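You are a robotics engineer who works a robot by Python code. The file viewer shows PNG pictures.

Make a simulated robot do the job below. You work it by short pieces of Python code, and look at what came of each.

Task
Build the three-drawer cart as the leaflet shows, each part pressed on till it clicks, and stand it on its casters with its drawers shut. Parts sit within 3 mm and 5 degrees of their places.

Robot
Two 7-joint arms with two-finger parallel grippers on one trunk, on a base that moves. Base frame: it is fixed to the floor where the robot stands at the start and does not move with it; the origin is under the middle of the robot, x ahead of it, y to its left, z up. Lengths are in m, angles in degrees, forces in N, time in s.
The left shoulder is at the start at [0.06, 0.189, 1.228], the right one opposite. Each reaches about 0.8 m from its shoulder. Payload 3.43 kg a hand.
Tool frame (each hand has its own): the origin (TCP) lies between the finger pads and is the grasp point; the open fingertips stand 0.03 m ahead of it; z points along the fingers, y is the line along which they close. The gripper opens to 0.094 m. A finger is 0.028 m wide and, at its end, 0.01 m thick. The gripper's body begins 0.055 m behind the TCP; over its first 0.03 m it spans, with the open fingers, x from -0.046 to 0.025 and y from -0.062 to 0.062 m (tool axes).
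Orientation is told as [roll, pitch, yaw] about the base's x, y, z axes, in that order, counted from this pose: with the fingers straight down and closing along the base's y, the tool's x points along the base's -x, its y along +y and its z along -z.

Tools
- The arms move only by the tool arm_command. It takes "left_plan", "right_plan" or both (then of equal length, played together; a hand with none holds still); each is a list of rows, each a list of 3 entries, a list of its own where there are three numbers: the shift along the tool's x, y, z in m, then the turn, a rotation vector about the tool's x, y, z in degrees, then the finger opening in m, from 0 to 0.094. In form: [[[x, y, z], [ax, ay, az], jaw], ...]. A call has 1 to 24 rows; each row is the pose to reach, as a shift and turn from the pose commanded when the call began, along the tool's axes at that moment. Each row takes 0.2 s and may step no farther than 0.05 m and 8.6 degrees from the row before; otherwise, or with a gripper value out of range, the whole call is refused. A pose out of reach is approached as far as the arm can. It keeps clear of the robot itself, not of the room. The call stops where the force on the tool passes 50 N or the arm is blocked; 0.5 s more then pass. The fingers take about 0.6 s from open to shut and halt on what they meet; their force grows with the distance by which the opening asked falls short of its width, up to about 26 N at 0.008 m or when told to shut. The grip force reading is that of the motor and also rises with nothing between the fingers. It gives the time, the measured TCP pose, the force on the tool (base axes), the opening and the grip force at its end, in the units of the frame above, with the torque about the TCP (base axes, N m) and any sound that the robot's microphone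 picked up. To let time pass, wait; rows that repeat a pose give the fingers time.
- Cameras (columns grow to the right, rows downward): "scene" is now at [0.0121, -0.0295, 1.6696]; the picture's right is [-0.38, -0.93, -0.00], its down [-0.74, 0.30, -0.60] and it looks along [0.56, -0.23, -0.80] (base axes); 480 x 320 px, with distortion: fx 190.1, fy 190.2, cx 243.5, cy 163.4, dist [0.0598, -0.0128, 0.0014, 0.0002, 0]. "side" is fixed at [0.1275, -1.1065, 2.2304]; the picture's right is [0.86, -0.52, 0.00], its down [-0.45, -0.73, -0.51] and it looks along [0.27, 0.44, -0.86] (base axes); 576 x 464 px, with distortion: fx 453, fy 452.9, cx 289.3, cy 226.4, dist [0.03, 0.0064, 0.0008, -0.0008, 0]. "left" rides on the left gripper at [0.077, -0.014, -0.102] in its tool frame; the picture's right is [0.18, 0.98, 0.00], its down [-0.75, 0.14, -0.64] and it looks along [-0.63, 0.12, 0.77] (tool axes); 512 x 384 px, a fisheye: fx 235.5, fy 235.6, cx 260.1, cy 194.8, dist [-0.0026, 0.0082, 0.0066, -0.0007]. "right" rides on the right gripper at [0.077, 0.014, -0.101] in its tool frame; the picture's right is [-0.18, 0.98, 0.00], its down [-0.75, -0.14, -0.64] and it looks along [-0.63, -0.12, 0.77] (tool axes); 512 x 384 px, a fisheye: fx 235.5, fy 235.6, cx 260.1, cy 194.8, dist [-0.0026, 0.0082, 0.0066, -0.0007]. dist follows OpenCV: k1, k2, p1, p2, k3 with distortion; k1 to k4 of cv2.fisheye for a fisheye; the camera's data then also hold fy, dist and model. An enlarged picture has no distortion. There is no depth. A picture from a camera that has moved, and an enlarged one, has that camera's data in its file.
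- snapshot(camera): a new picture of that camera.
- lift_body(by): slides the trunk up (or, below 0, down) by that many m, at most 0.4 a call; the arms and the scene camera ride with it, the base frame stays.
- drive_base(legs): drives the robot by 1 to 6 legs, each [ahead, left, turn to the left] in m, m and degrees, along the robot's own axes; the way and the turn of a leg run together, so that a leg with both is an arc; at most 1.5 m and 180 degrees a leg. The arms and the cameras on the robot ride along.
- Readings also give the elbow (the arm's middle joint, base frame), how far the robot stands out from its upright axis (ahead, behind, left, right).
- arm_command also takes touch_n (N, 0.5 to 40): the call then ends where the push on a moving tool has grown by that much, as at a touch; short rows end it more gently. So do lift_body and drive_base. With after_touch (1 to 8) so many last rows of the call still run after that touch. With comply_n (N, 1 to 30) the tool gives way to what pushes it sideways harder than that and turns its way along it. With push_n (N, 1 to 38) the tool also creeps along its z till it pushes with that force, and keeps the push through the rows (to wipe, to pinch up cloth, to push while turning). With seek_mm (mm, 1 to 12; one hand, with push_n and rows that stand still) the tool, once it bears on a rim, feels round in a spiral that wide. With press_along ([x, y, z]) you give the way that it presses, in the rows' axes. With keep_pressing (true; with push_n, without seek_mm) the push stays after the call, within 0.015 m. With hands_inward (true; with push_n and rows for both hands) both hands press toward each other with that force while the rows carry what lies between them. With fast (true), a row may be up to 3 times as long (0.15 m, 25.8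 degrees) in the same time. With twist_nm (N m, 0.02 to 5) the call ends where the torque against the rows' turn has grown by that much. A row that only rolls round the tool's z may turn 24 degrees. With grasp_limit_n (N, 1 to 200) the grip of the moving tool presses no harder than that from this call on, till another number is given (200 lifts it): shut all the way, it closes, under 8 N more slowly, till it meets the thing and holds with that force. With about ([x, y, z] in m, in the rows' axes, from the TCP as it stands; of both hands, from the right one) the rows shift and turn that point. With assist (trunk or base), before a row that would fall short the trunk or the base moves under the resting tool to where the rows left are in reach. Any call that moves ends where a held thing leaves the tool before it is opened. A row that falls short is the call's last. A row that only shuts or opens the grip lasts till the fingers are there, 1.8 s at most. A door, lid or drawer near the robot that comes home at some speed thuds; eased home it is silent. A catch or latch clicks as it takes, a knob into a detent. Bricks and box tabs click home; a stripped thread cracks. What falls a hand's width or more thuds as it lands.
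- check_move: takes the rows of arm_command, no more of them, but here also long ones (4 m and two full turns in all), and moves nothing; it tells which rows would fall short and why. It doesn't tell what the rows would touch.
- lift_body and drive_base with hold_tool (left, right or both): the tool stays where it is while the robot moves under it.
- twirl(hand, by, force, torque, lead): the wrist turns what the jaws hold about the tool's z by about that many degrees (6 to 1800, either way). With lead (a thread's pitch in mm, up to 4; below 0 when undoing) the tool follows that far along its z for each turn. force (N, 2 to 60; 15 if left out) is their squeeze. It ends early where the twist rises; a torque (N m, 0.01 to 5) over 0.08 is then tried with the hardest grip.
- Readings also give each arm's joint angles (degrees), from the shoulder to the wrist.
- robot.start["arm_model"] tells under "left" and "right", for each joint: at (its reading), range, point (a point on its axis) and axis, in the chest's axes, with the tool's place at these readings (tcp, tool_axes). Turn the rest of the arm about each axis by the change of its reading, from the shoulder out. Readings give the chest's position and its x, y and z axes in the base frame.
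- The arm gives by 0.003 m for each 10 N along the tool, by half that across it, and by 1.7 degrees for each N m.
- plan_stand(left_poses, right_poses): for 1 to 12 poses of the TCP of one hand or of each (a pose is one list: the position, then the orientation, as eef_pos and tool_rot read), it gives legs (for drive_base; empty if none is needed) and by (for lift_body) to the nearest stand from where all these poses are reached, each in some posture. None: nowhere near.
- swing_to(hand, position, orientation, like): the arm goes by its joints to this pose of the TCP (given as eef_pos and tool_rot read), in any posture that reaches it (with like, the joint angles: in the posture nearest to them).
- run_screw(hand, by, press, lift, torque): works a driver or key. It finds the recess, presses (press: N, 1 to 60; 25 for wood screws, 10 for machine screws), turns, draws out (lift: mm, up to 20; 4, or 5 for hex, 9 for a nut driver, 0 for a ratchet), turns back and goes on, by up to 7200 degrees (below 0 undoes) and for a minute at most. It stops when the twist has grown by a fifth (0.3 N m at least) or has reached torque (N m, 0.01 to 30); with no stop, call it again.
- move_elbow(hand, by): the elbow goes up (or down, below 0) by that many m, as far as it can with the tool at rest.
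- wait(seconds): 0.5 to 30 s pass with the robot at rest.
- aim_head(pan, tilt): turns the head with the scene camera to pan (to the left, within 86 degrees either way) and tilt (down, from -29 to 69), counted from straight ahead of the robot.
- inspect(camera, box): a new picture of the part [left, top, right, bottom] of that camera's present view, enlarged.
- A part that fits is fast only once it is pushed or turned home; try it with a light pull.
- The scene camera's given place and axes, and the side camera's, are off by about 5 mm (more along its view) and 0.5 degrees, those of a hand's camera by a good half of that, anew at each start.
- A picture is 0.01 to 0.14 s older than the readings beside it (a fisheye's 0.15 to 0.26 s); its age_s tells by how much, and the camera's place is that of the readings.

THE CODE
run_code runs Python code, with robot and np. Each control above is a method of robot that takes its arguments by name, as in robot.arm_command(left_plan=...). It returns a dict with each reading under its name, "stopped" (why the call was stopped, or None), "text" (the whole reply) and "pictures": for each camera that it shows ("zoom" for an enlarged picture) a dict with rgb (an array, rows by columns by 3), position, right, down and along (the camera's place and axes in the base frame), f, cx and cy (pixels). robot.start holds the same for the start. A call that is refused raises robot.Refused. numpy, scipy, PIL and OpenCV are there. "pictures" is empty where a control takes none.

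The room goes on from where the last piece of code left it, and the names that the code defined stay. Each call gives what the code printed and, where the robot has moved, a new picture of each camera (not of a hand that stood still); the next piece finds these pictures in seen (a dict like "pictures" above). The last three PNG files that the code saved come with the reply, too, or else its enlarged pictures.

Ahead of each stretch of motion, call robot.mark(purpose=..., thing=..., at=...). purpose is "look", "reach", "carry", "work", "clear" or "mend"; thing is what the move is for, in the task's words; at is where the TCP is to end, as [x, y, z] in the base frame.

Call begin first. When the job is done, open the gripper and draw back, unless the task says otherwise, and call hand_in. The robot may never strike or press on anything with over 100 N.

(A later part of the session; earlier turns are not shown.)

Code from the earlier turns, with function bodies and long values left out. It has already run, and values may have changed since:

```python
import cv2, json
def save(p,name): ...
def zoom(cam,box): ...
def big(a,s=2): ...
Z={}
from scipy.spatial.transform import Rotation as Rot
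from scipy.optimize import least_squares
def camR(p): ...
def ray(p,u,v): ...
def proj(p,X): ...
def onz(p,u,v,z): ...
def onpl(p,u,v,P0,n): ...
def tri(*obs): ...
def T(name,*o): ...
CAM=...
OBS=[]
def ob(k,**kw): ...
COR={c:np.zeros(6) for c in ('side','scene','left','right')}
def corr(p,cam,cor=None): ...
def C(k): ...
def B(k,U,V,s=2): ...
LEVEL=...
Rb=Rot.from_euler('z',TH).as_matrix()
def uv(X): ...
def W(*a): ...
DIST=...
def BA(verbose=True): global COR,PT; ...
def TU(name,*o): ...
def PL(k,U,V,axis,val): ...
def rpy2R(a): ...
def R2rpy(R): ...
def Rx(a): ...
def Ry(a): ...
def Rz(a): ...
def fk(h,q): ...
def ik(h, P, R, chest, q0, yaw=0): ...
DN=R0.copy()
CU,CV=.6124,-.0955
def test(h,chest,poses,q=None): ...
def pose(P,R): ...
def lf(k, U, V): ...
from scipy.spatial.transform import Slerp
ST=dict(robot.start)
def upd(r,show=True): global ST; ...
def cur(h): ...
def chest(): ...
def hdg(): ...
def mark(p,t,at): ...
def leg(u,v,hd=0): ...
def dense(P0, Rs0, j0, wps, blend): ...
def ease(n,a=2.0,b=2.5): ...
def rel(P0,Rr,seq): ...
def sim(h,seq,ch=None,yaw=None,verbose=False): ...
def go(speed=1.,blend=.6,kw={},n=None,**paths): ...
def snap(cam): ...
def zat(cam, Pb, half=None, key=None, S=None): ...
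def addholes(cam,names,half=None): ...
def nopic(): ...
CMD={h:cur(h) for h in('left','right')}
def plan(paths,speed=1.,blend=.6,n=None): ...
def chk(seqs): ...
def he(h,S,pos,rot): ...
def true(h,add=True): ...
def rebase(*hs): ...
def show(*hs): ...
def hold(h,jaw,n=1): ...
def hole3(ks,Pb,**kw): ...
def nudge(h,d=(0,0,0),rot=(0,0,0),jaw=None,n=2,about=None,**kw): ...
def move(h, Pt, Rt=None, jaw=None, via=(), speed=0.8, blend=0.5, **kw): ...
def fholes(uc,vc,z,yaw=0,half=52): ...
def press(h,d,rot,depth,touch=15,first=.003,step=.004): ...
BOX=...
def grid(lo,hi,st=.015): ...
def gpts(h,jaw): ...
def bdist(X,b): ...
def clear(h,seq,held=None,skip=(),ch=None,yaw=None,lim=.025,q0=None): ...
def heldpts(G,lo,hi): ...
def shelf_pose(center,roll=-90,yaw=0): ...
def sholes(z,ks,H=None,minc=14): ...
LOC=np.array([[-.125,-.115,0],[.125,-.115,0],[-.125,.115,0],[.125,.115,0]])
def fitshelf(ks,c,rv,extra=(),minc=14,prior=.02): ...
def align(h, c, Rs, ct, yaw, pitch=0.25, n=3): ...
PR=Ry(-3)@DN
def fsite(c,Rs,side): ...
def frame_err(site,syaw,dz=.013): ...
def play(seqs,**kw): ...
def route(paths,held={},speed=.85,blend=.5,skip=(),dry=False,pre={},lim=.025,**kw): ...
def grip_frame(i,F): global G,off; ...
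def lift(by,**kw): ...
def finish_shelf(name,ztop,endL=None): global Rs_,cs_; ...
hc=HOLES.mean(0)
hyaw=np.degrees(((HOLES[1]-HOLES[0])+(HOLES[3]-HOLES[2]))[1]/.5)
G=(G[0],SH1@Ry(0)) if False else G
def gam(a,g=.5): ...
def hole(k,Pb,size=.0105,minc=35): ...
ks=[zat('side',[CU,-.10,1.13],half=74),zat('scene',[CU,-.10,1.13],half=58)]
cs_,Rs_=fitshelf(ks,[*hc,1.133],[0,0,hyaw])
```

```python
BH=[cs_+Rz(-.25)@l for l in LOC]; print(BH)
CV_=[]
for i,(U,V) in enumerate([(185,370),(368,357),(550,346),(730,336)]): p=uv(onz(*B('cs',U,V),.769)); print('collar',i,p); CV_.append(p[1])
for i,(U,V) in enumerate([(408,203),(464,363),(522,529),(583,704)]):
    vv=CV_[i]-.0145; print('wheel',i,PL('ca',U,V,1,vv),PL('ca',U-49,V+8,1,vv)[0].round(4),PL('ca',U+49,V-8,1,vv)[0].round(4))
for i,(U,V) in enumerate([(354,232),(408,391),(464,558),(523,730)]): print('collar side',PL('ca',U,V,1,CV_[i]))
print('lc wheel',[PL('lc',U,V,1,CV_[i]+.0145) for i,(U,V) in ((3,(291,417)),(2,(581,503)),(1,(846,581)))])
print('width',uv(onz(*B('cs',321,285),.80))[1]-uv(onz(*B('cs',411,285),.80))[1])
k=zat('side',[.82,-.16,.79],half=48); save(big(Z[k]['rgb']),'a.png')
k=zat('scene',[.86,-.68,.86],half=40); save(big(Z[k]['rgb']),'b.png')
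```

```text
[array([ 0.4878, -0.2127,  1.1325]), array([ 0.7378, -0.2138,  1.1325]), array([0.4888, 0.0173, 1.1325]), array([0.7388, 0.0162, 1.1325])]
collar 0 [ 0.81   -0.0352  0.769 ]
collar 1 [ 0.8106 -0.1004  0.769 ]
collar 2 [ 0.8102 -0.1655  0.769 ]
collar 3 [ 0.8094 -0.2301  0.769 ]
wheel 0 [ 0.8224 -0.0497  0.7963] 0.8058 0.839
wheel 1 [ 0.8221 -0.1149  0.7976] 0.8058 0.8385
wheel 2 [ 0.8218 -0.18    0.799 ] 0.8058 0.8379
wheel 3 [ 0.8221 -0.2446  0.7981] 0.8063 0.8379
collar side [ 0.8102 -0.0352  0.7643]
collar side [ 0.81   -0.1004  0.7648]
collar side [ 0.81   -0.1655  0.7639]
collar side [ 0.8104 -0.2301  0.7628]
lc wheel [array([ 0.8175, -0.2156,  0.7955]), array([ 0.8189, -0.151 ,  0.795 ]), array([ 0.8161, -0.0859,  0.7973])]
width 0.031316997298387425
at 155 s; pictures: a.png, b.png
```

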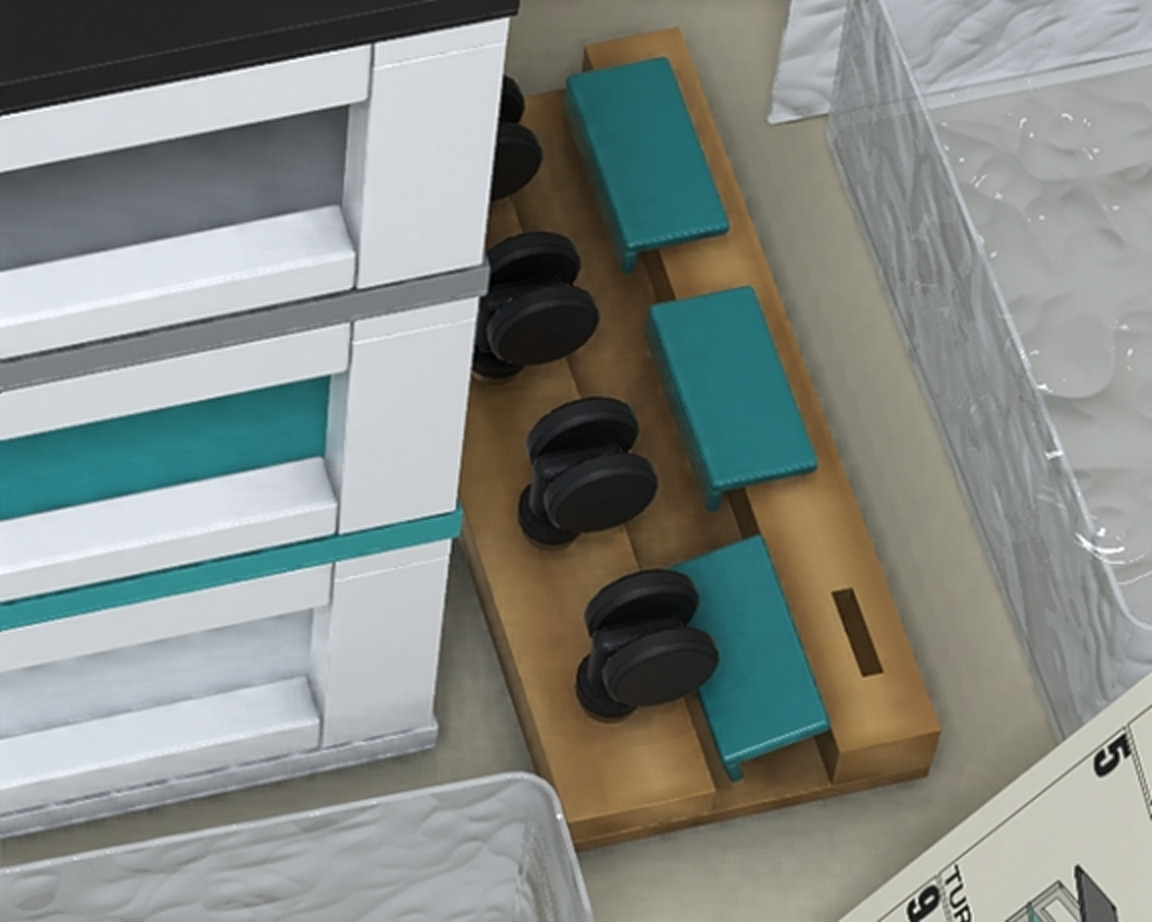

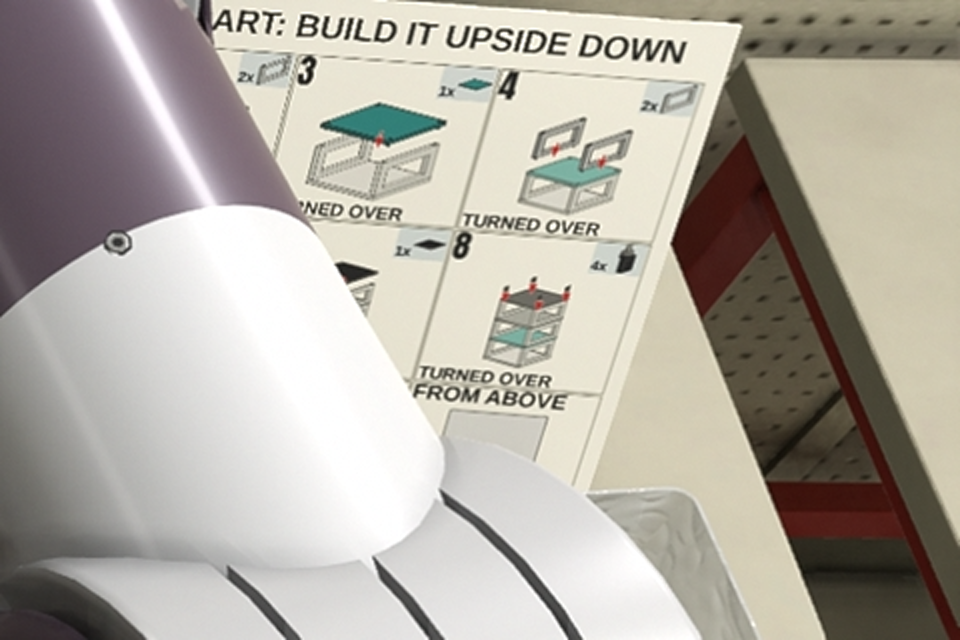

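```python
BOX['cart']=([.468,-.2245,.74],[.759,.028,1.133]); BOX['tray']=([.783,-.268,.74],[.905,.0,.776])
def gpts(h,jaw):
    cy=-.014 if h=='left' else .014
    return {'finger':np.r_[grid([-.014,jaw/2,0.0],[.014,jaw/2+.010,.03]),grid([-.014,-jaw/2-.010,0.0],[.014,-jaw/2,.03]),grid([-.015,jaw/2,-.055],[.015,jaw/2+.016,0.0]),grid([-.015,-jaw/2-.016,-.055],[.015,-jaw/2,0.0])],
      'body':np.r_[grid([-.025,-.053,-.11],[.025,.053,-.055]),grid([-.047,-.03,-.12],[-.02,.03,-.07])],'cam':grid([.058,cy-.018,-.125],[.10,cy+.018,-.085])}
def armclear(h,q,ch,yaw,P,R):
    a=fk(h,q)[2]@Rz(yaw).T+ch; m=9;w=None
    for pn,X,rad in(('wrist',np.linspace(a[5],P-R[:,2]*.12,5),.043),('fore',np.linspace(a[3],a[5],14),.047),('upper',np.r_[np.linspace(a[1],a[2],6),np.linspace(a[2],a[3],6)],.065)):
        for bn,b in BOX.items():
            d=bdist(X,b).min()-rad
            if d<m: m,w=d,(pn,bn)
        if pn!='upper':
            d=bdist((X-ch)@Rz(yaw),([-.25,-.25,-.21],[.15,.25,-.095])).min()-rad
            if d<m: m,w=d,(pn,'chest')
    return round(m,3),w
def castR(h,a,up=True,psi=0):
    s=1 if h=='left' else -1
    return Rz(-s*psi)@Rx(-s*a)@Rz(s*(90 if up else -90))@DN
CAS=[np.array([.8215,v,.797]) for v in CV_]
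def castTCP(c,R): return c-R[:,2]*.008+[0,0,.004]
def best_ik(h,P,R,ch,yaw,seeds):
    o=[ik(h,P,R,np.array(ch),np.array(s,float),yaw) for s in seeds]; o.sort(key=lambda x:round(x[1],0)); return o[0]
for h,cs,stands in(('left',(0,1),[(.26,.03,0),(.28,.06,-10),(.26,.10,-15)]),('right',(3,2),[(.26,-.2,0),(.28,-.15,0),(.26,-.25,10),(.28,-.10,0)])):
  s=1 if h=='left' else -1
  for (u_,v_,yw) in stands:
   for zc in (1.2,):
    for a in ((55,65) if h=='left' else (45,55)):
        R=castR(h,a); ch=np.array([u_,v_,zc]); out=[]
        sd=[[0,70,30,40,-70,-60,0 if s>0 else 0],[0,70,30,40,-70,-60,140*s],[0,70,30,40,-70,-60,-140*s]]
        for P in [castTCP(CAS[i],R) for i in cs]+[castTCP(BH[j]+[.0115,0,.034+.03],R) for j in((3,2) if s>0 else (1,0))]:
            q,e=best_ik(h,P,R,ch,yw,sd); sd=[q]; out.append((round(e),q[4:].round().astype(int).tolist(),*armclear(h,q,ch,yw,P,R)))
        print(h,u_,v_,yw,zc,a,out)
```

```text
left 0.26 0.03 0 1.2 55 [(0, [-115, -64, -118], np.float64(0.032), ('wrist', 'cart')), (0, [-113, -59, -113], np.float64(0.015), ('fore', 'cart')), (0, [-118, -68, -119], np.float64(0.126), ('wrist', 'cart')), (0, [-108, -58, -134], np.float64(0.126), ('wrist', 'cart'))]
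left 0.26 0.03 0 1.2 65 [(0, [-106, -70, -124], np.float64(0.031), ('wrist', 'srack')), (5, [-102, -62, -122], np.float64(0.018), ('wrist', 'cart')), (0, [-108, -73, -129], np.float64(0.117), ('wrist', 'cart')), (0, [-100, -67, -148], np.float64(0.118), ('wrist', 'cart'))]
left 0.28 0.06 -10 1.2 55 [(0, [-109, -58, -127], np.float64(0.032), ('wrist', 'cart')), (0, [-106, -53, -122], np.float64(0.018), ('fore', 'cart')), (0, [-118, -67, -114], np.float64(0.126), ('wrist', 'cart')), (20, [-109, -60, -129], np.float64(0.126), ('wrist', 'cart'))]
left 0.28 0.06 -10 1.2 65 [(0, [-101, -65, -133], np.float64(0.031), ('wrist', 'srack')), (0, [-97, -60, -129], np.float64(0.02), ('wrist', 'cart')), (0, [-107, -71, -126], np.float64(0.117), ('wrist', 'cart')), (18, [-100, -69, -147], np.float64(0.116), ('wrist', 'chest'))]
left 0.26 0.1 -15 1.2 55 [(0, [-108, -56, -124], np.float64(0.032), ('wrist', 'cart')), (0, [-107, -52, -118], np.float64(0.019), ('wrist', 'cart')), (0, [-116, -63, -114], np.float64(0.126), ('wrist', 'cart')), (12, [-100, -50, -127], np.float64(0.126), ('wrist', 'cart'))]
left 0.26 0.1 -15 1.2 65 [(0, [-99, -63, -130], np.float64(0.031), ('wrist', 'srack')), (0, [-97, -58, -125], np.float64(0.02), ('wrist', 'cart')), (0, [-104, -67, -127], np.float64(0.117), ('wrist', 'cart')), (12, [-89, -62, -146], np.float64(0.118), ('wrist', 'cart'))]
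right 0.26 -0.2 0 1.2 45 [(0, [-127, -62, -121], np.float64(0.0), ('wrist', 'leaf4')), (0, [-124, -58, -116], np.float64(0.024), ('wrist', 'd1')), (0, [-132, -71, -106], np.float64(0.134), ('wrist', 'cart')), (0, [-122, -56, -121], np.float64(0.133), ('wrist', 'cart'))]
right 0.26 -0.2 0 1.2 55 [(0, [-120, -70, -124], np.float64(-0.007), ('wrist', 'leaf3')), (0, [-116, -66, -120], np.float64(0.009), ('wrist', 'leaf4')), (0, [-121, -73, -115], np.float64(0.126), ('wrist', 'cart')), (0, [-113, -63, -136], np.float64(0.126), ('wrist', 'cart'))]
right 0.28 -0.15 0 1.2 45 [(0, [-127, -63, -128], np.float64(0.0), ('wrist', 'leaf4')), (0, [-124, -58, -125], np.float64(0.024), ('wrist', 'd1')), (0, [-133, -76, -110], np.float64(0.12), ('upper', 'cart')), (8, [-131, -68, -128], np.float64(0.12), ('upper', 'cart'))]
right 0.28 -0.15 0 1.2 55 [(0, [-122, -72, -130], np.float64(-0.007), ('wrist', 'leaf3')), (0, [-117, -67, -128], np.float64(0.009), ('wrist', 'leaf4')), (0, [-124, -79, -117], np.float64(0.12), ('upper', 'cart')), (4, [-126, -73, -142], np.float64(0.12), ('upper', 'cart'))]
right 0.26 -0.25 10 1.2 45 [(0, [-122, -56, -125], np.float64(0.0), ('wrist', 'leaf4')), (0, [-119, -52, -119], np.float64(0.024), ('wrist', 'd1')), (0, [-131, -67, -102], np.float64(0.134), ('wrist', 'cart')), (9, [-120, -50, -112], np.float64(0.133), ('wrist', 'cart'))]
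right 0.26 -0.25 10 1.2 55 [(0, [-115, -65, -128], np.float64(-0.007), ('wrist', 'leaf3')), (0, [-111, -60, -125], np.float64(0.009), ('wrist', 'leaf4')), (0, [-120, -70, -112], np.float64(0.126), ('wrist', 'cart')), (11, [-109, -59, -131], np.float64(0.126), ('wrist', 'cart'))]
right 0.28 -0.1 0 1.2 45 [(0, [-131, -66, -130], np.float64(0.0), ('wrist', 'leaf4')), (0, [-126, -61, -128], np.float64(0.014), ('upper', 'cart')), (0, [-135, -80, -114], np.float64(0.094), ('upper', 'cart')), (1, [-138, -74, -138], np.float64(0.094), ('upper', 'cart'))]
right 0.28 -0.1 0 1.2 55 [(0, [-125, -77, -131], np.float64(-0.007), ('wrist', 'leaf3')), (0, [-120, -71, -130], np.float64(0.009), ('wrist', 'leaf4')), (0, [-127, -84, -120], np.float64(0.094), ('upper', 'cart')), (0, [-135, -80, -147], np.float64(0.094), ('upper', 'cart'))]
at 155 s; pictures: none, as the robot has not moved
```

```python
for i in range(10): BOX['leaf%d'%i]=([.822+.15*i/10,-.78,.74],[1.02,-.33,.743+.262*(i+1)/10])
def seatTCP(j,R,dz=0): return castTCP(BH[j]+[.0115,0,.034+dz],R)
for h,jobs,stands in(('right',((3,0,35),(2,1,45)),[(.26,-.165,1.2),(.25,-.15,1.18),(.24,-.17,1.15)]),('left',((0,2,50),(1,3,57)),[(.26,.04,1.2),(.25,.05,1.17),(.24,.05,1.14)])):
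  s=1 if h=='left' else -1
  for ch in stands:
    ch=np.array(ch); q=[0,70,30,40,-110,-60,-120]; print(h,ch)
    for i,j,a in jobs:
        R=castR(h,a)
        for P in (castTCP(CAS[i],R),seatTCP(j,R,.04),seatTCP(j,R)):
            q,e=ik(h,P,R,ch,np.array(q,float)); print('   ',P.round(3),round(e),q.round().astype(int).tolist(),*armclear(h,q,ch,0,P,R))
```

```text
right [ 0.26  -0.165  1.2  ]
    [ 0.822 -0.235  0.808] 0 [0, 79, 26, 35, -133, -51, -124] 0.03 ('wrist', 'leaf4')
    [ 0.499 -0.217  1.217] 0 [-6, -16, -1, 143, -138, -58, -108] 0.143 ('upper', 'cart')
    [ 0.499 -0.217  1.177] 0 [-6, -15, 6, 145, -133, -51, -117] 0.112 ('wrist', 'cart')
    [ 0.822 -0.171  0.807] 0 [-4, 94, -2, 52, -118, -53, -132] 0.024 ('wrist', 'd1')
    [ 0.749 -0.219  1.216] 0 [1, 33, -10, 98, -131, -70, -113] 0.142 ('upper', 'cart')
    [ 0.749 -0.219  1.176] 0 [1, 35, -8, 100, -129, -66, -119] 0.108 ('wrist', 'cart')
right [ 0.25 -0.15  1.18]
    [ 0.822 -0.235  0.808] 0 [2, 77, 25, 35, -135, -54, -123] 0.03 ('wrist', 'leaf4')
    [ 0.499 -0.217  1.217] 0 [-1, -16, -2, 139, -141, -64, -108] 0.136 ('upper', 'cart')
    [ 0.499 -0.217  1.177] 0 [-1, -14, 3, 143, -137, -57, -116] 0.112 ('wrist', 'cart')
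    [ 0.822 -0.171  0.807] 0 [-2, 92, -3, 52, -120, -55, -131] 0.024 ('wrist', 'd1')
    [ 0.749 -0.219  1.216] 0 [3, 35, -12, 93, -133, -75, -111] 0.131 ('upper', 'cart')
    [ 0.749 -0.219  1.176] 0 [3, 36, -10, 96, -131, -70, -116] 0.108 ('wrist', 'cart')
right [ 0.24 -0.17  1.15]
    [ 0.822 -0.235  0.808] 0 [-1, 74, 24, 37, -135, -55, -119] 0.03 ('wrist', 'leaf4')
    [ 0.499 -0.217  1.217] 0 [-7, -16, -2, 132, -142, -67, -99] 0.149 ('wrist', 'cart')
    [ 0.499 -0.217  1.177] 0 [-7, -15, 2, 136, -138, -59, -106] 0.112 ('wrist', 'cart')
    [ 0.822 -0.171  0.807] 0 [-5, 88, -2, 52, -121, -55, -127] 0.024 ('wrist', 'd1')
    [ 0.749 -0.219  1.216] 0 [1, 35, -12, 86, -134, -78, -104] 0.136 ('upper', 'cart')
    [ 0.749 -0.219  1.176] 0 [1, 36, -10, 90, -132, -73, -109] 0.108 ('wrist', 'cart')
left [0.26 0.04 1.2 ]
    [ 0.822 -0.029  0.806] 0 [-11, 94, 16, 25, -115, -56, -123] 0.029 ('wrist', 'cart')
    [0.5   0.023 1.216] 0 [-15, -16, 10, 142, -113, -53, -122] 0.139 ('wrist', 'cart')
    [0.5   0.023 1.176] 0 [-15, -13, 17, 142, -105, -50, -135] 0.105 ('wrist', 'cart')
    [ 0.822 -0.094  0.805] 1 [-17, 118, -12, 20, -110, -58, -115] 0.019 ('fore', 'cart')
    [0.75  0.023 1.215] 0 [-5, 37, -13, 102, -116, -68, -119] 0.132 ('wrist', 'cart')
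    [0.75  0.023 1.175] 0 [-5, 40, -11, 103, -113, -65, -126] 0.101 ('wrist', 'cart')
left [0.25 0.05 1.17]
    [ 0.822 -0.029  0.806] 0 [-12, 89, 17, 27, -116, -56, -120] 0.029 ('wrist', 'cart')
    [0.5   0.023 1.216] 0 [-17, -16, 7, 137, -117, -55, -113] 0.139 ('wrist', 'cart')
    [0.5   0.023 1.176] 0 [-17, -14, 13, 139, -110, -51, -124] 0.105 ('wrist', 'cart')
    [ 0.822 -0.094  0.805] 0 [-17, 114, -12, 21, -112, -59, -112] 0.019 ('wrist', 'cart')
    [0.75  0.023 1.215] 0 [-6, 38, -15, 96, -117, -70, -113] 0.132 ('wrist', 'cart')
    [0.75  0.023 1.175] 0 [-6, 40, -12, 99, -115, -67, -119] 0.101 ('wrist', 'cart')
left [0.24 0.05 1.14]
    [ 0.822 -0.029  0.806] 0 [-12, 85, 17, 28, -117, -57, -118] 0.029 ('wrist', 'cart')
    [0.5   0.023 1.216] 0 [-16, -16, 5, 132, -121, -59, -106] 0.139 ('wrist', 'cart')
    [0.5   0.023 1.176] 0 [-16, -15, 10, 135, -116, -55, -116] 0.105 ('wrist', 'cart')
    [ 0.822 -0.094  0.805] 0 [-17, 105, -9, 30, -110, -59, -115] 0.019 ('wrist', 'cart')
    [0.75  0.023 1.215] 0 [-6, 37, -14, 90, -119, -73, -107] 0.132 ('wrist', 'cart')
    [0.75  0.023 1.175] 0 [-6, 39, -12, 93, -117, -70, -113] 0.101 ('wrist', 'cart')
at 155 s; pictures: none, as the robot has not moved
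```

```python
def castR(h,a,psi=0):
    s=1 if h=='left' else -1
    return Rz(-s*psi)@Rx(-s*a)@Rz(-s*90)@DN
def jseq(h,q0,q1,ch,yaw,jaw,n=16):
    out=[]
    for f in np.linspace(0,1,n):
        p,R,_=fk(h,np.array(q0)+(np.array(q1)-q0)*f); out.append((Rz(yaw)@p+ch,Rz(yaw)@R,jaw))
    return out
rebase('left','right')
RC=castR('right',35); LC=castR('left',50)
Pr=CMD['right'][0]
paths={'left':[([.43,.13,1.21],Slerp([0,1],Rot.from_matrix([CMD['left'][1],LC]))(.4).as_matrix(),.056),([.50,.27,1.25],LC,.056)],
       'right':[(Pr+[0,0,.06],PR,.02),([.64,-.20,1.26],Ry(-30)@DN,.056)]}
sq=route(paths,dry=True)
qa=clear('right',sq['right']); qb,e=ik('right',np.array([.685,-.204,1.235]),RC,chest(),np.array([0,50,10,70,-130,-60,57.]),hdg()); print(qa.round(),qb.round(),e)
for P,R,j in jseq('right',qa,qb,chest(),hdg(),.056,9): print(P.round(3),R[:,2].round(2),min(bdist(X@R.T+P,BOX['cart']).min() for X in gpts('right',.056).values()).round(3))
nopic()
```

```text
clear left 18 rows; ik 0.0 end q [  42.   25.   58.   49. -146.  -87.   33.] min|q6| 86.0 max dq 7.0 {('cam', 'chest'): (0.01, 0), ('wrist', 'chest'): (0.019, 0), ('fore', 'chest'): (0.015, 0)}
 clear right 18 rows; ik 0.0 end q [ -8.  12.  42.  90. -30.   8.  37.] min|q6| 8.0 max dq 4.0 {('finger', 'cart'): (0.007, 0)}
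 check: every row is in reach
 clear right 18 rows; ik 0.0 end q [ -8.  12.  42.  90. -30.   8.  37.] min|q6| 8.0 max dq 4.0 {('finger', 'cart'): (0.007, 0)}
[ -8.  12.  42.  90. -30.   8.  37.] [   8.   54.    8.   66. -140.  -63.   60.] 0.00020830778632221093
[ 0.64 -0.2   1.26] [ 0.5   0.   -0.87] 0.094
[ 0.689 -0.194  1.278] [ 0.63  0.08 -0.78] 0.111
[ 0.725 -0.182  1.293] [ 0.69  0.19 -0.69] 0.126
[ 0.747 -0.168  1.302] [ 0.7   0.33 -0.63] 0.134
[ 0.755 -0.156  1.303] [ 0.64  0.46 -0.61] 0.134
[ 0.75  -0.15   1.294] [ 0.53  0.57 -0.63] 0.125
[ 0.735 -0.154  1.278] [ 0.38  0.63 -0.68] 0.108
[ 0.712 -0.172  1.257] [ 0.19  0.63 -0.75] 0.088
[ 0.685 -0.204  1.235] [ 0.    0.57 -0.82] 0.069
at 155 s; pictures: scene, side
```

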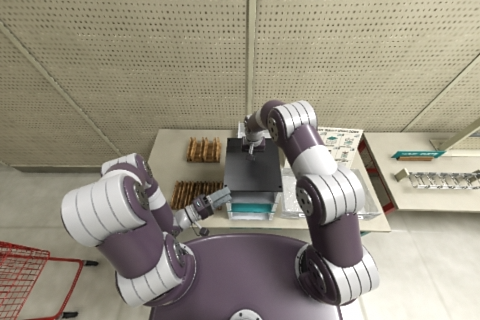

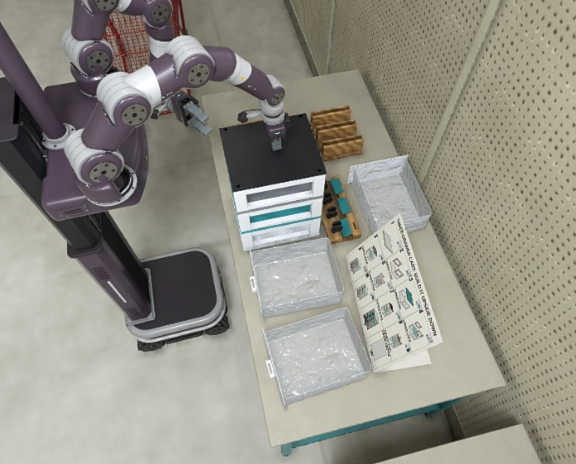

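```python
vr=chest()[1]-.189
Rm=Slerp([0,1],Rot.from_matrix([Ry(-55)@DN,RC]))(.5).as_matrix()
paths={'left':[([.44,.12,1.21],Slerp([0,1],Rot.from_matrix([CMD['left'][1],LC]))(.4).as_matrix(),.056),([.52,.225,1.25],LC,.056)],
       'right':[(Pr+[0,-.01,.05],Ry(-6)@DN,.02),([.66,vr,1.25],Ry(-22)@DN,.056),([.70,vr,1.27],Ry(-55)@DN),([.705,-.215,1.26],Rm),([.685,-.204,1.235],RC)]}
sq=route(paths,speed=1.,dry=True); nopic()
```

```text
clear left 22 rows; ik 0.0 end q [  36.   22.   60.   52. -142.  -83.   36.] min|q6| 83.0 max dq 5.0 {('cam', 'chest'): (0.011, 0), ('wrist', 'chest'): (0.018, 0), ('fore', 'chest'): (0.014, 0)}
 clear right 22 rows; ik 0.0 end q [   8.   58.    1.   71. -140.  -62.   60.] min|q6| 3.0 max dq 16.0 {('finger', 'cart'): (0.023, 0)}
 check: every row is in reach
at 155 s; pictures: scene, side
```

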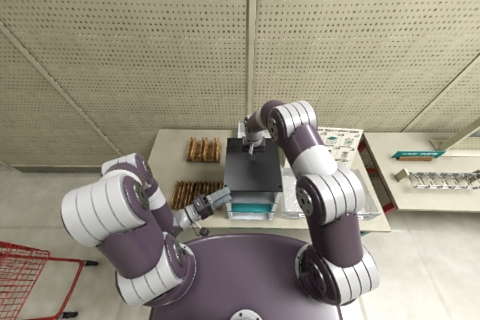

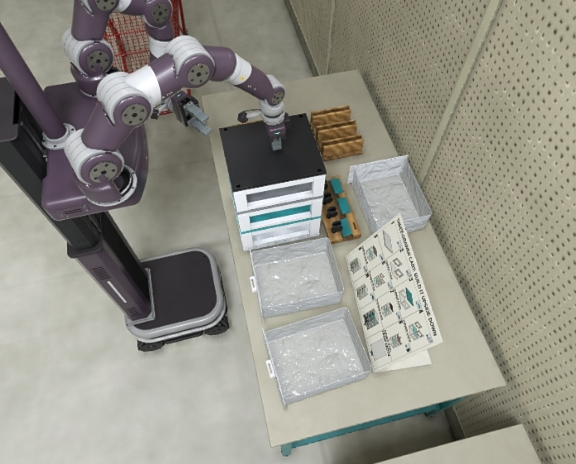

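```python
mark('reach','caster',castTCP(CAS[3],RC))
play(sq); show()
def drive(u_,v_,hd=0,**kw):
    r=upd(robot.drive_base(legs=[leg(u_,v_,hd)],**kw))
    for h in CMD:
        if kw.get('hold_tool') not in(h,'both'): CMD[h]=true(h)
    print('  chest',chest(),'heading',round(hdg(),2)); return r
drive(.25,-.165); show()
# what the trunk's way down would pass
for h in CMD:
    q=np.array(ST[h+'_joint angles'],float)
    print(h,[armclear(h,q,chest()-[0,0,d],hdg(),CMD[h][0]-[0,0,d],CMD[h][1]) for d in (0,.13,.26)],[{k:min((round(bdist(X@CMD[h][1].T+CMD[h][0]-[0,0,d],b).min(),3),n) for n,b in BOX.items()) for k,X in gpts(h,.056).items()} for d in(.13,.26)])
```

```text
t=160.3 stopped: None | 
  off left [-0.5 -1.3 -0.7] [-0.1  -0.05  0.24]
  off right [-1.1 -0.6 -2.2] [ 0.05 -0.22 -0.03]
  left [0.5195 0.2237 1.2493] rpy [  0.1 -50.1 -89.8] F [-0.4  0.2  0.2] T [ 0.01  0.01 -0.01] w 0.0562 g 0.0 q [36, 21, 61, 53, -141, -83, 35]
  right [ 0.6839 -0.2046  1.2328] rpy [ -0.3 -35.   90.1] F [ 0.5  0.4 -0.6] T [ 0.03  0.02 -0.02] w 0.0559 g 0.0 q [8, 57, 1, 72, -139, -61, 59]
t=162.3 stopped: None | 
  chest [ 0.2562 -0.163   1.4094] heading 0.21
  left [0.6652 0.1245 1.2503] rpy [ -0.2 -50.  -90.5] F [-0.9 -0.5 -0.5] T [-0.    0.01  0.02] w 0.0562 g 0.0 q [36, 21, 61, 53, -142, -83, 35]
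  right [ 0.826  -0.3048  1.2315] rpy [ -0.3 -35.1  89.5] F [ 0.1  0.1 -0.2] T [-0.   -0.03  0.01] w 0.0559 g 0.1 q [8, 57, 2, 73, -139, -61, 58]
left [(np.float64(0.205), ('fore', 'chest')), (np.float64(0.148), ('upper', 'cart')), (np.float64(0.087), ('upper', 'cart'))] [{'finger': (np.float64(0.064), 'cart'), 'body': (np.float64(0.129), 'cart'), 'cam': (np.float64(0.199), 'cart')}, {'finger': (np.float64(0.064), 'cart'), 'body': (np.float64(0.12), 'cart'), 'cam': (np.float64(0.181), 'frack')}]
right [(np.float64(0.213), ('wrist', 'cart')), (np.float64(0.133), ('wrist', 'cart')), (np.float64(0.104), ('wrist', 'leaf9'))] [{'finger': (np.float64(0.059), 'cart'), 'body': (np.float64(0.096), 'cart'), 'cam': (np.float64(0.168), 'leaf9')}, {'finger': (np.float64(0.057), 'leaf6'), 'body': (np.float64(0.068), 'leaf8'), 'cam': (np.float64(0.101), 'leaf6')}]
at 162 s; pictures: scene, right, left, side
```

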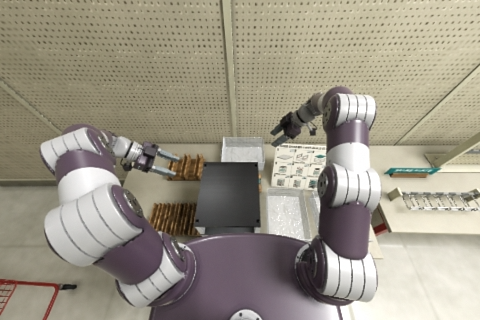

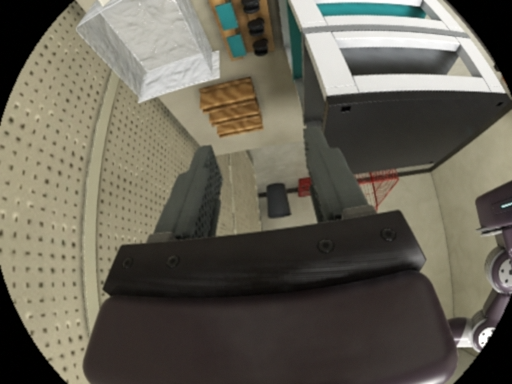

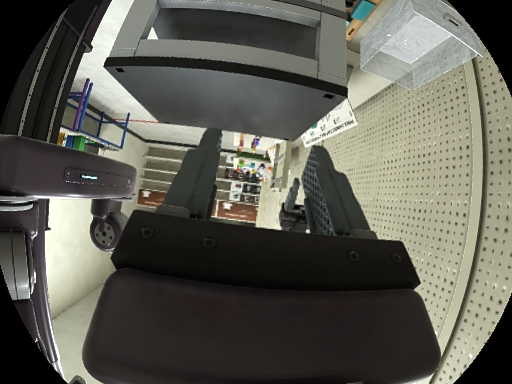

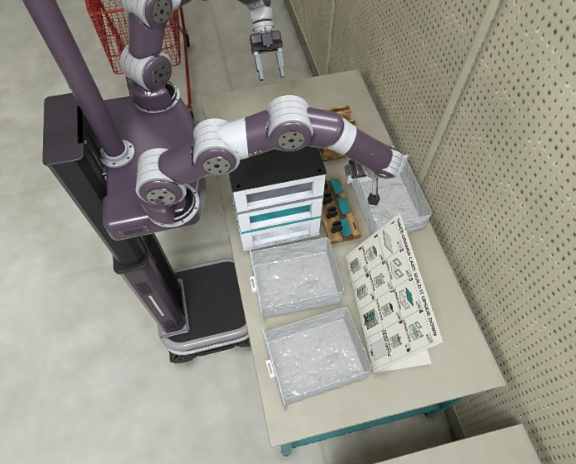

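```python
lift(-.255)
TP=castTCP(CAS[3],RC)+[0,0,.003]
route({'right':[(TP-RC[:,2]*.10,RC),(TP-RC[:,2]*.055,RC)]},speed=.7)
def castpts(c):  # wheel rims and collar of a caster whose wheel centre is c
    a=np.linspace(0,2*np.pi,24); o=[c+np.c_[.0165*np.cos(a),np.full(24,s*.015),.0165*np.sin(a)] for s in(-1,1)]
    return np.r_[o[0],o[1],c+np.c_[-.0115+.0095*np.cos(a),.0095*np.sin(a),np.full(24,-.034)]]
def over(k,pts,s=1.5,g=.6,col=(255,0,0),im=None):
    im=big(gam(Z[k]['rgb'],g),s) if im is None else im
    for U,V in proj(C(k),np.array(pts)@Rb.T): cv2.circle(im,(int(round((U*s+(s-1)/2)*8)),int(round((V*s+(s-1)/2)*8))),12,col,-1,cv2.LINE_AA,3)
    return im
k=zat('right',CAS[3]+[0,.01,0],half=70); save(over(k,np.r_[castpts(CAS[3]),castpts(CAS[2])]),'a.png')
```

```text
t=166.0 stopped: None | 
  chest [ 0.255  -0.1621  1.1583]
 clear right 6 rows; ik 0.0 end q [   4.   71.    5.   65. -133.  -52.   52.] min|q6| 52.0 max dq 3.0 {('finger', 'd1'): (0.007, 5), ('body', 'leaf4'): (0.019, 5), ('body', 'leaf5'): (0.023, 5)}
 check: every row is in reach
t=168.2 stopped: None | 
  off right [-0.8  0.2  0.2] [-0.03 -0.05  0.13]
  right [ 0.8207 -0.266   0.8558] rpy [ -0.1 -35.   90.2] F [-0.4 -0.1  0.1] T [-0.01 -0.   -0.02] w 0.0559 g 0.0 q [4, 70, 6, 65, -133, -52, 52]
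at 168 s; pictures: scene, right, left, side, a.png
```

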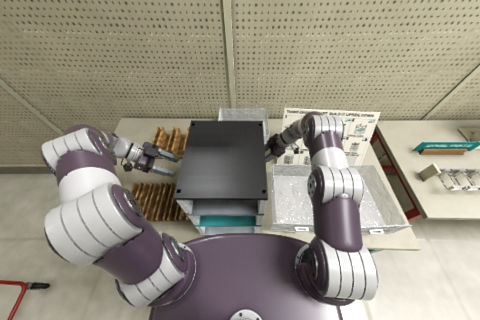

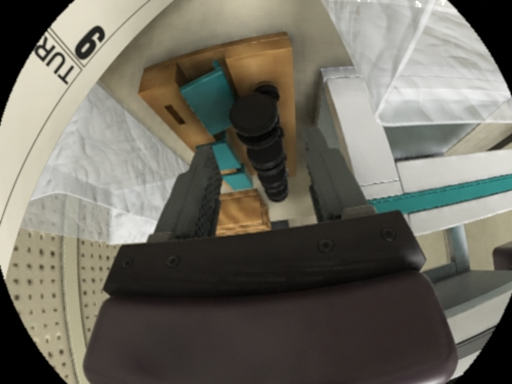

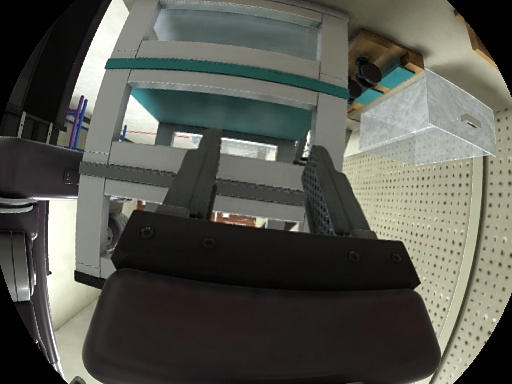

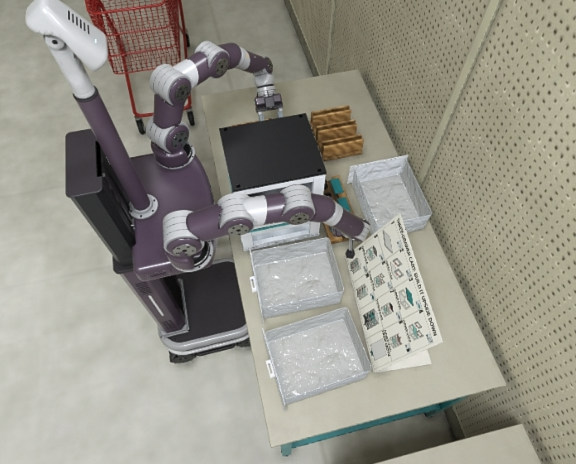

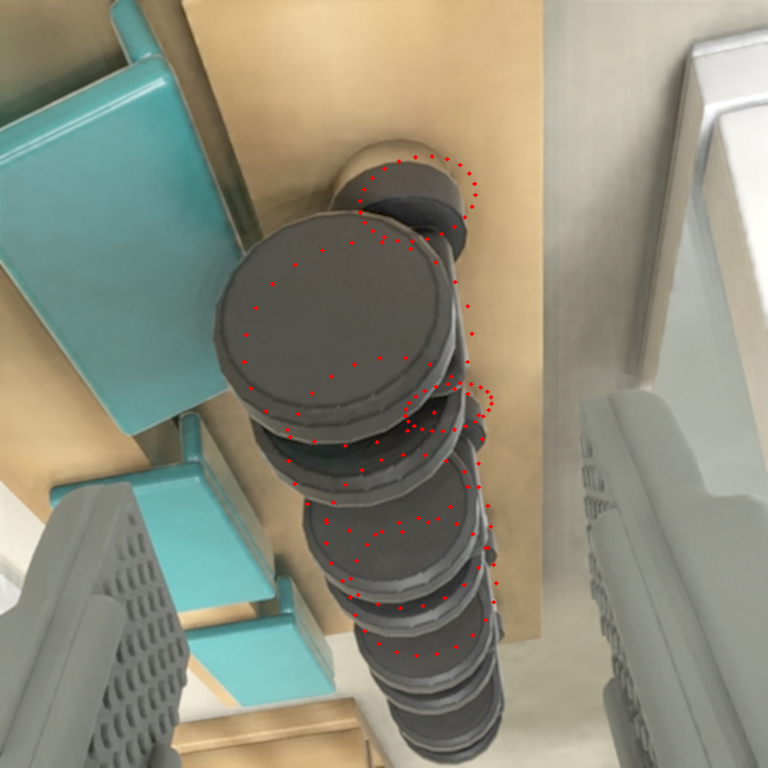

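```python
kc=k
def B15(k,U,V): return B(k,U,V,1.5)
P,R=true('right',False)
for use in (C(kc),Z[kc]):
    o=[]
    for U,V in [(131,487),(583,401),(190,655),(607,640)]:
        X=uv(onpl(use,(U-.25)/1.5,(V-.25)/1.5,W(P+R[:,2]*.03),Rb@R[:,2])); o.append((R.T@(X-P)).round(4))
    print(o, uv(onpl(use,335/1.5,312/1.5,W([0,CAS[3][1]-.015,0]),Rb[:,1])))
kf=zat('right',P+R[:,2]*.01,half=85); save(big(gam(Z[kf]['rgb'],.7),2),'a.png')
Pl,Rl=true('left',False)
kl=zat('left',Pl+Rl[:,2]*.01,half=85); save(big(gam(Z[kl]['rgb'],.7),2),'b.png')
```

```text
[array([ 0.0148, -0.0301,  0.03  ]), array([0.0155, 0.0268, 0.03  ]), array([-0.0119, -0.0303,  0.03  ]), array([-0.0205,  0.0279,  0.03  ])] [ 0.824  -0.2451  0.7917]
[array([ 0.0139, -0.0292,  0.03  ]), array([0.0148, 0.0299, 0.03  ]), array([-0.0139, -0.0293,  0.03  ]), array([-0.0224,  0.0311,  0.03  ])] [ 0.8221 -0.2451  0.7919]
at 168 s; pictures: a.png, b.png
```

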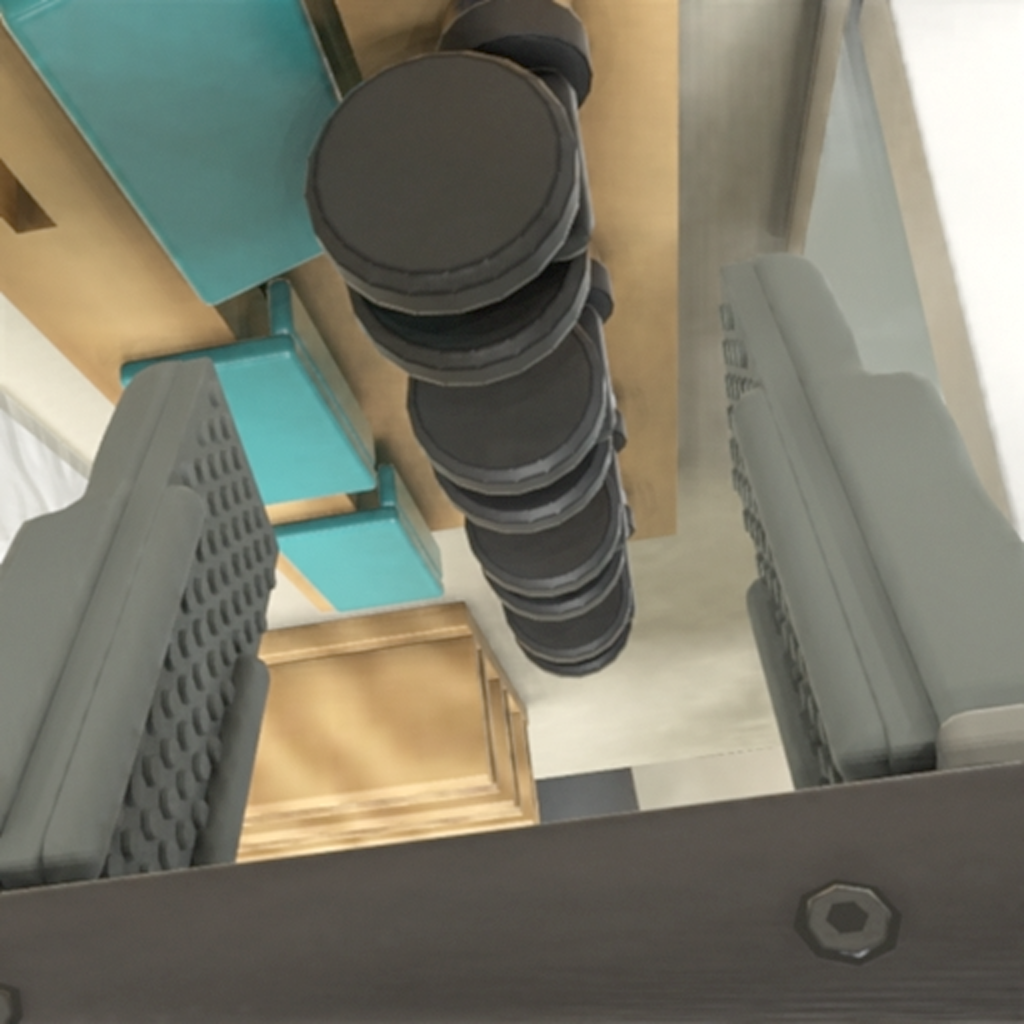

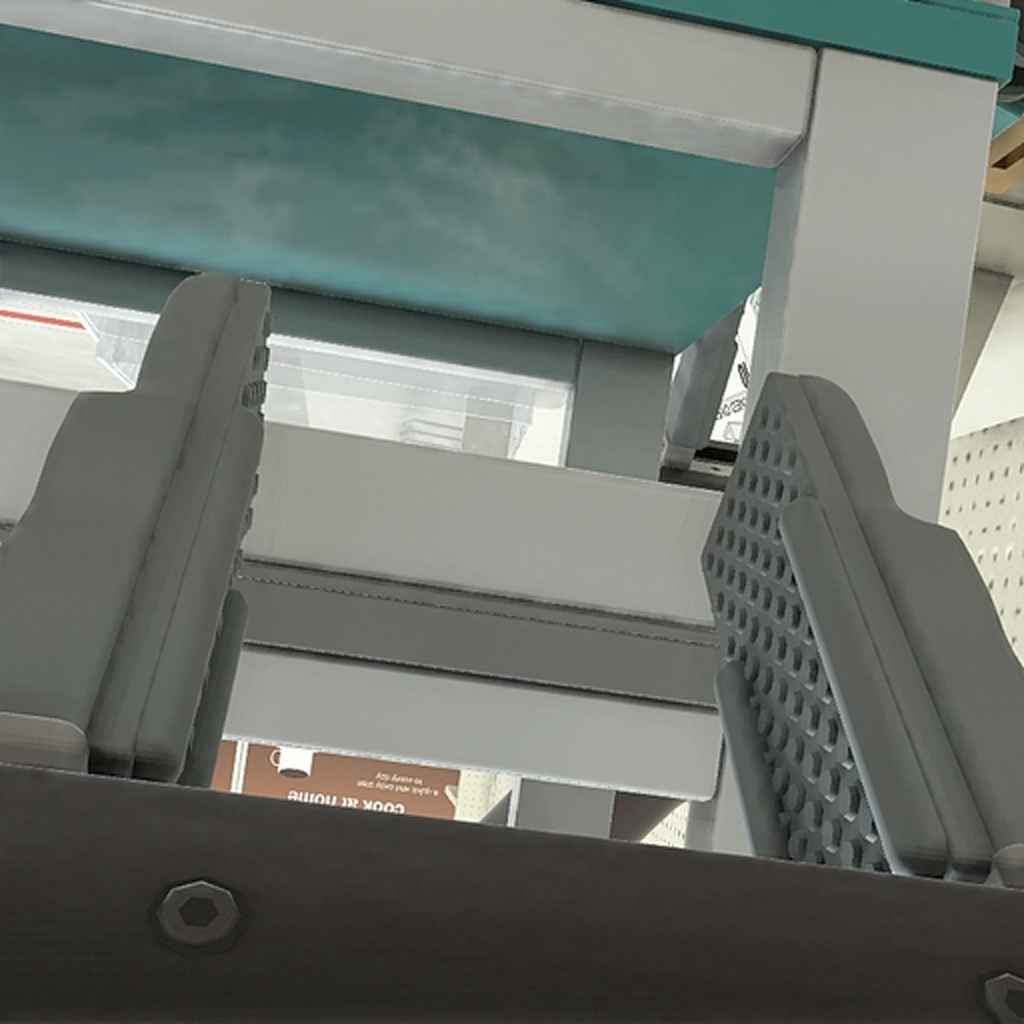

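```python
FING=[('right',kf,P,R,[((1,1),(721,268)),((1,-1),(213,361)),((-1,-1),(278,545))]),('left',kl,Pl,Rl,[((1,-1),(270,286)),((1,1),(768,375)),((-1,1),(701,558))])]
def BA2():
    global COR,PT
    names=sorted({o[0] for o in OBS}); cams=list(COR); idx={n:i for i,n in enumerate(names)}; keys=sorted({o[1] for o in OBS})
    byk={k:np.array([(idx[m],U,V) for m,kk,U,V in OBS if kk==k]) for k in keys}
    sig={'side':[.004,.004,.008]+[.007]*3,'scene':[.004,.004,.008]+[.007]*3,'left':[.0022,.0022,.004]+[.004]*3,'right':[.0022,.0022,.004]+[.004]*3}
    def f(x):
        cor={c:x[6*i:6*i+6] for i,c in enumerate(cams)}; t=x[24:27]; X=x[27:].reshape(-1,3); r=[]
        for k in keys:
            a=byk[k]; q=corr(Z[k],CAM[k],cor); Pp=X[a[:,0].astype(int)]; uv_=proj(q,Pp)*2+.5
            s_=np.maximum(1.0,2*q['f']*.0003/np.linalg.norm(Pp-q['position'],axis=1))[:,None]; r.append(((uv_-a[:,1:])/s_).ravel())
        for h,k,P_,R_,pts in FING:
            q=corr(Z[k],h,cor); r.append(((proj(q,[W(P_+R_@(t*[s[0],s[1],1])) for s,_ in pts])*2+.5-[p for _,p in pts])/4.).ravel())
        r.append((t-[.0135,.0285,.03])/.001)
        for c_ in cams: r.append(cor[c_]/sig[c_])
        for L in LEVEL:
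            zz=X[[idx[n] for n in L if n in idx],2]; r.append((zz-zz.mean())/.0003)
        for a,b,d in DIST: r.append([(np.linalg.norm(X[idx[a]]-X[idx[b]])-d)/.0003])
        return np.concatenate(r)
    s=least_squares(f,np.r_[np.concatenate([COR[c_] for c_ in cams]),[.0135,.0285,.03],np.ravel([PT[n] for n in names])],x_scale=1e-3)
    C2={c_:s.x[6*i:6*i+6] for i,c_ in enumerate(cams)}; P2={n:s.x[27:].reshape(-1,3)[i] for n,i in idx.items()}
    print('cost',2*s.cost,len(s.fun),'tip',s.x[24:27])
    for c_ in cams: print(c_,(C2[c_][:3]*1000).round(1),np.degrees(C2[c_][3:]).round(2))
    print('shift',[(n,(uv(P2[n]-PT[n])*1000).round(1)) for n in('hFL','hBR','fb5','tN')])
    return C2,P2
C2,P2=BA2(); nopic()
```

```text
cost 103.88788176037863 275 tip [0.0134 0.0291 0.0306]
side [-4.6 -0.6  1.5] [-0.08 -0.04 -0.13]
scene [-5.1 -2.3 -7.2] [-0.1   0.04  0.1 ]
left [-3.1  1.8 -1.4] [0.01 0.16 0.15]
right [-0.7 -0.1  3.6] [0.04 0.02 0.21]
shift [('hFL', array([0.3, 0.6, 1.1])), ('hBR', array([0.3, 0.7, 1.1])), ('fb5', array([0.3, 0.5, 0.8])), ('tN', array([0.3, 0.6, 0.8]))]
at 168 s; pictures: none, as the robot has not moved
```

```python
COR=C2;PT=P2; sh=np.array([.0003,.0006,.0011]); BH=[b+sh for b in BH]; CAS=[c+[.0006,.0006,-.002] for c in CAS]
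TP=castTCP(CAS[3],RC)+[0,0,.004]; print(TP)
route({'right':[(TP,RC)]},speed=.4,touch_n=8)
r=play({'right':hold('right',0.,2)},comply_n=3); show('right')
k=zat('right',CAS[3]+[-.005,0,-.01],half=70); save(over(k,castpts(CAS[3])),'a.png')
```

```text
[ 0.8221 -0.2341  0.8096]
 clear right 5 rows; ik 0.0 end q [   0.   78.    6.   59. -131.  -49.   53.] min|q6| 49.0 max dq 2.0 {('finger', 'd1'): (0.007, 0), ('body', 'leaf4'): (0.018, 4), ('body', 'leaf5'): (0.022, 1), ('cam', 'd1'): (0.02, 2), ('finger', 'cart'): (0.019, 3), ('body', 'd1'): (-0.001, 3), ('finger', 'tray'): (0.001, 4), ('body', 'cart'): (0.023, 4)}
 check: every row is in reach
t=170.8 stopped: None | 
  off right [0.7 0.2 1.3] [ 0.    0.02 -0.02]
  right [ 0.8228 -0.2339  0.8108] rpy [  0. -35.  90.] F [0.5 0.6 0.3] T [-0.01 -0.03  0.02] w 0.0559 g 0.1 q [0, 78, 6, 59, -131, -50, 53]
t=171.6 stopped: None | 
  off right [-0.   0.5  1.8] [0.02 0.09 0.01]
  right [ 0.8223 -0.2335  0.8117] rpy [  0.1 -35.   89.9] F [ 0.   0.  -0.1] T [0.01 0.01 0.01] w 0.0363 g 25.7 q [0, 78, 6, 59, -131, -49, 53]
at 172 s; pictures: scene, right, side, a.png
```

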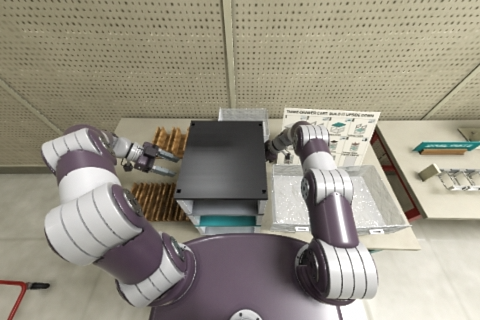

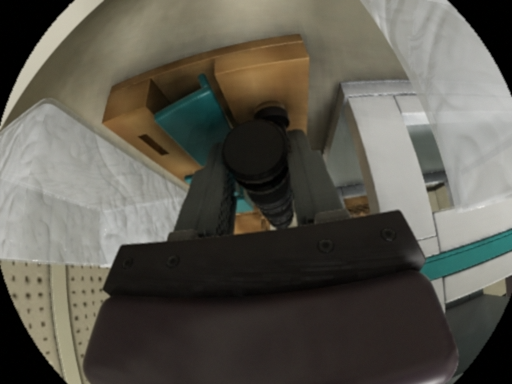

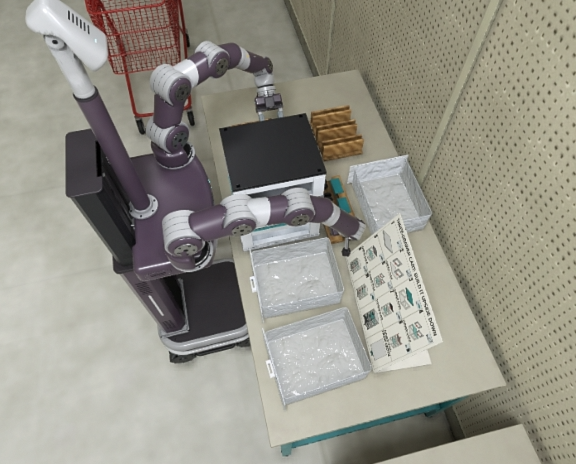

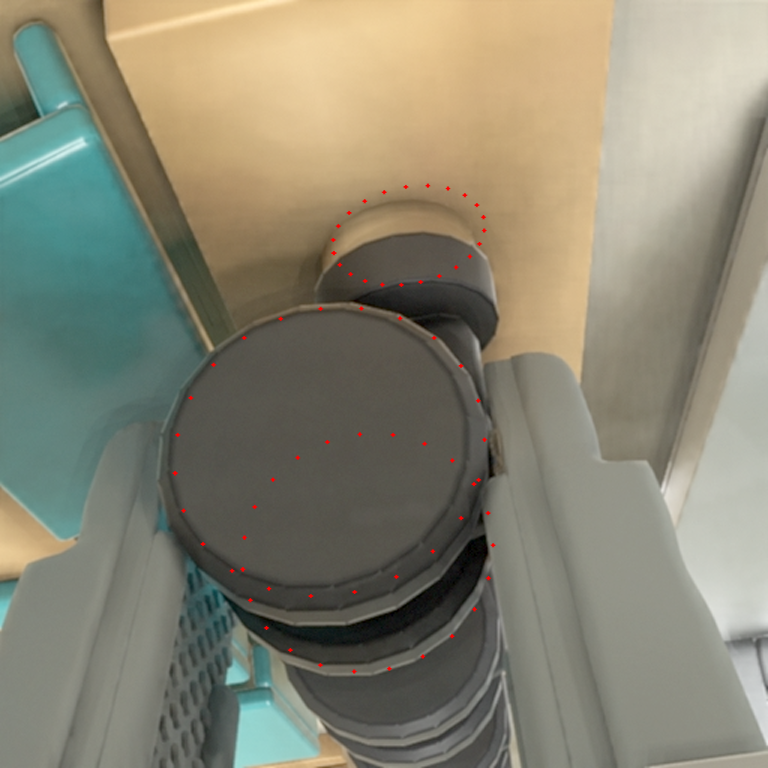

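```python
def caster_grip(h,i):
    global G,stem,HC
    G=true(h,False); stem=np.array([G[0][0]-.012,CAS[i][1],.7665])-G[0]   # collar's underside from the TCP
    HC=np.r_[heldpts(G,[G[0][0]-.017,CAS[i][1]-.016,.778],[G[0][0]+.017,CAS[i][1]+.016,.812]),heldpts(G,G[0]+stem-[.005,.005,.009],G[0]+stem+[.005,.005,0])]
    print('  stem',stem)
def caster_look(h,j):
    P,R=true(h,False); s=P+R@G[1].T@stem; print('  collar - hole mm',((s-BH[j])*1000).round(1))
    k=zat(h,BH[j]+[0,0,.008],half=45); a=np.linspace(0,2*np.pi,24)
    im=over(k,[BH[j]+[x*.0055,y*.0055,0] for x in(-1,1) for y in(-1,1)],g=.5)
    im=over(k,np.r_[s+np.c_[.011*np.cos(a),.011*np.sin(a),0*a],[s-[0,0,.008]]],col=(0,255,0),im=im); save(im,'a.png'); return k,s
caster_grip('right',3); P,R=G
tgt=BH[0]-stem+[0,0,.015]
mark('carry','caster',BH[0]-stem)
route({'right':[(P+[0,0,.03],R),(P+[.003,-.01,.10],R),([.825,-.26,1.16],R),([.77,-.25,1.235],R),(tgt+[.02,0,.035],R),(tgt,R)]},{'right':HC},speed=.9,blend=.4)
k,s=caster_look('right',0)
k2=zat('scene',BH[0]+[0,0,.02],half=40); save(over(k2,[BH[0],s],s=2,g=.5),'b.png')
```

```text
stem [-0.012   0.004  -0.0452]
 clear right 19 rows; ik 0.0 end q [  -5.  -16.   -3.  140. -140.  -62.   74.] min|q6| 50.0 max dq 10.0 {('finger', 'tray'): (0.024, 0), ('body', 'd1'): (0.013, 0), ('body', 'cart'): (0.023, 0), ('cam', 'd1'): (0.02, 0), ('held', 'tray'): (0.002, 0), ('held', 'cart'): (0.007, 18)}
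 check: every row is in reach
t=175.9 stopped: None | 
  off right [-1.5  0.9 -0.7] [ 0.02 -0.   -0.01]
  right [ 0.4985 -0.2152  1.1931] rpy [  0.1 -35.   89.9] F [-0.2 -0.7  0. ] T [0.03 0.01 0.  ] w 0.0363 g 26.3 q [-5, -19, 3, 137, -140, -62, 75]
  collar - hole mm [-1.5  0.9 14.3]
at 176 s; pictures: scene, right, side, a.png, b.png
```

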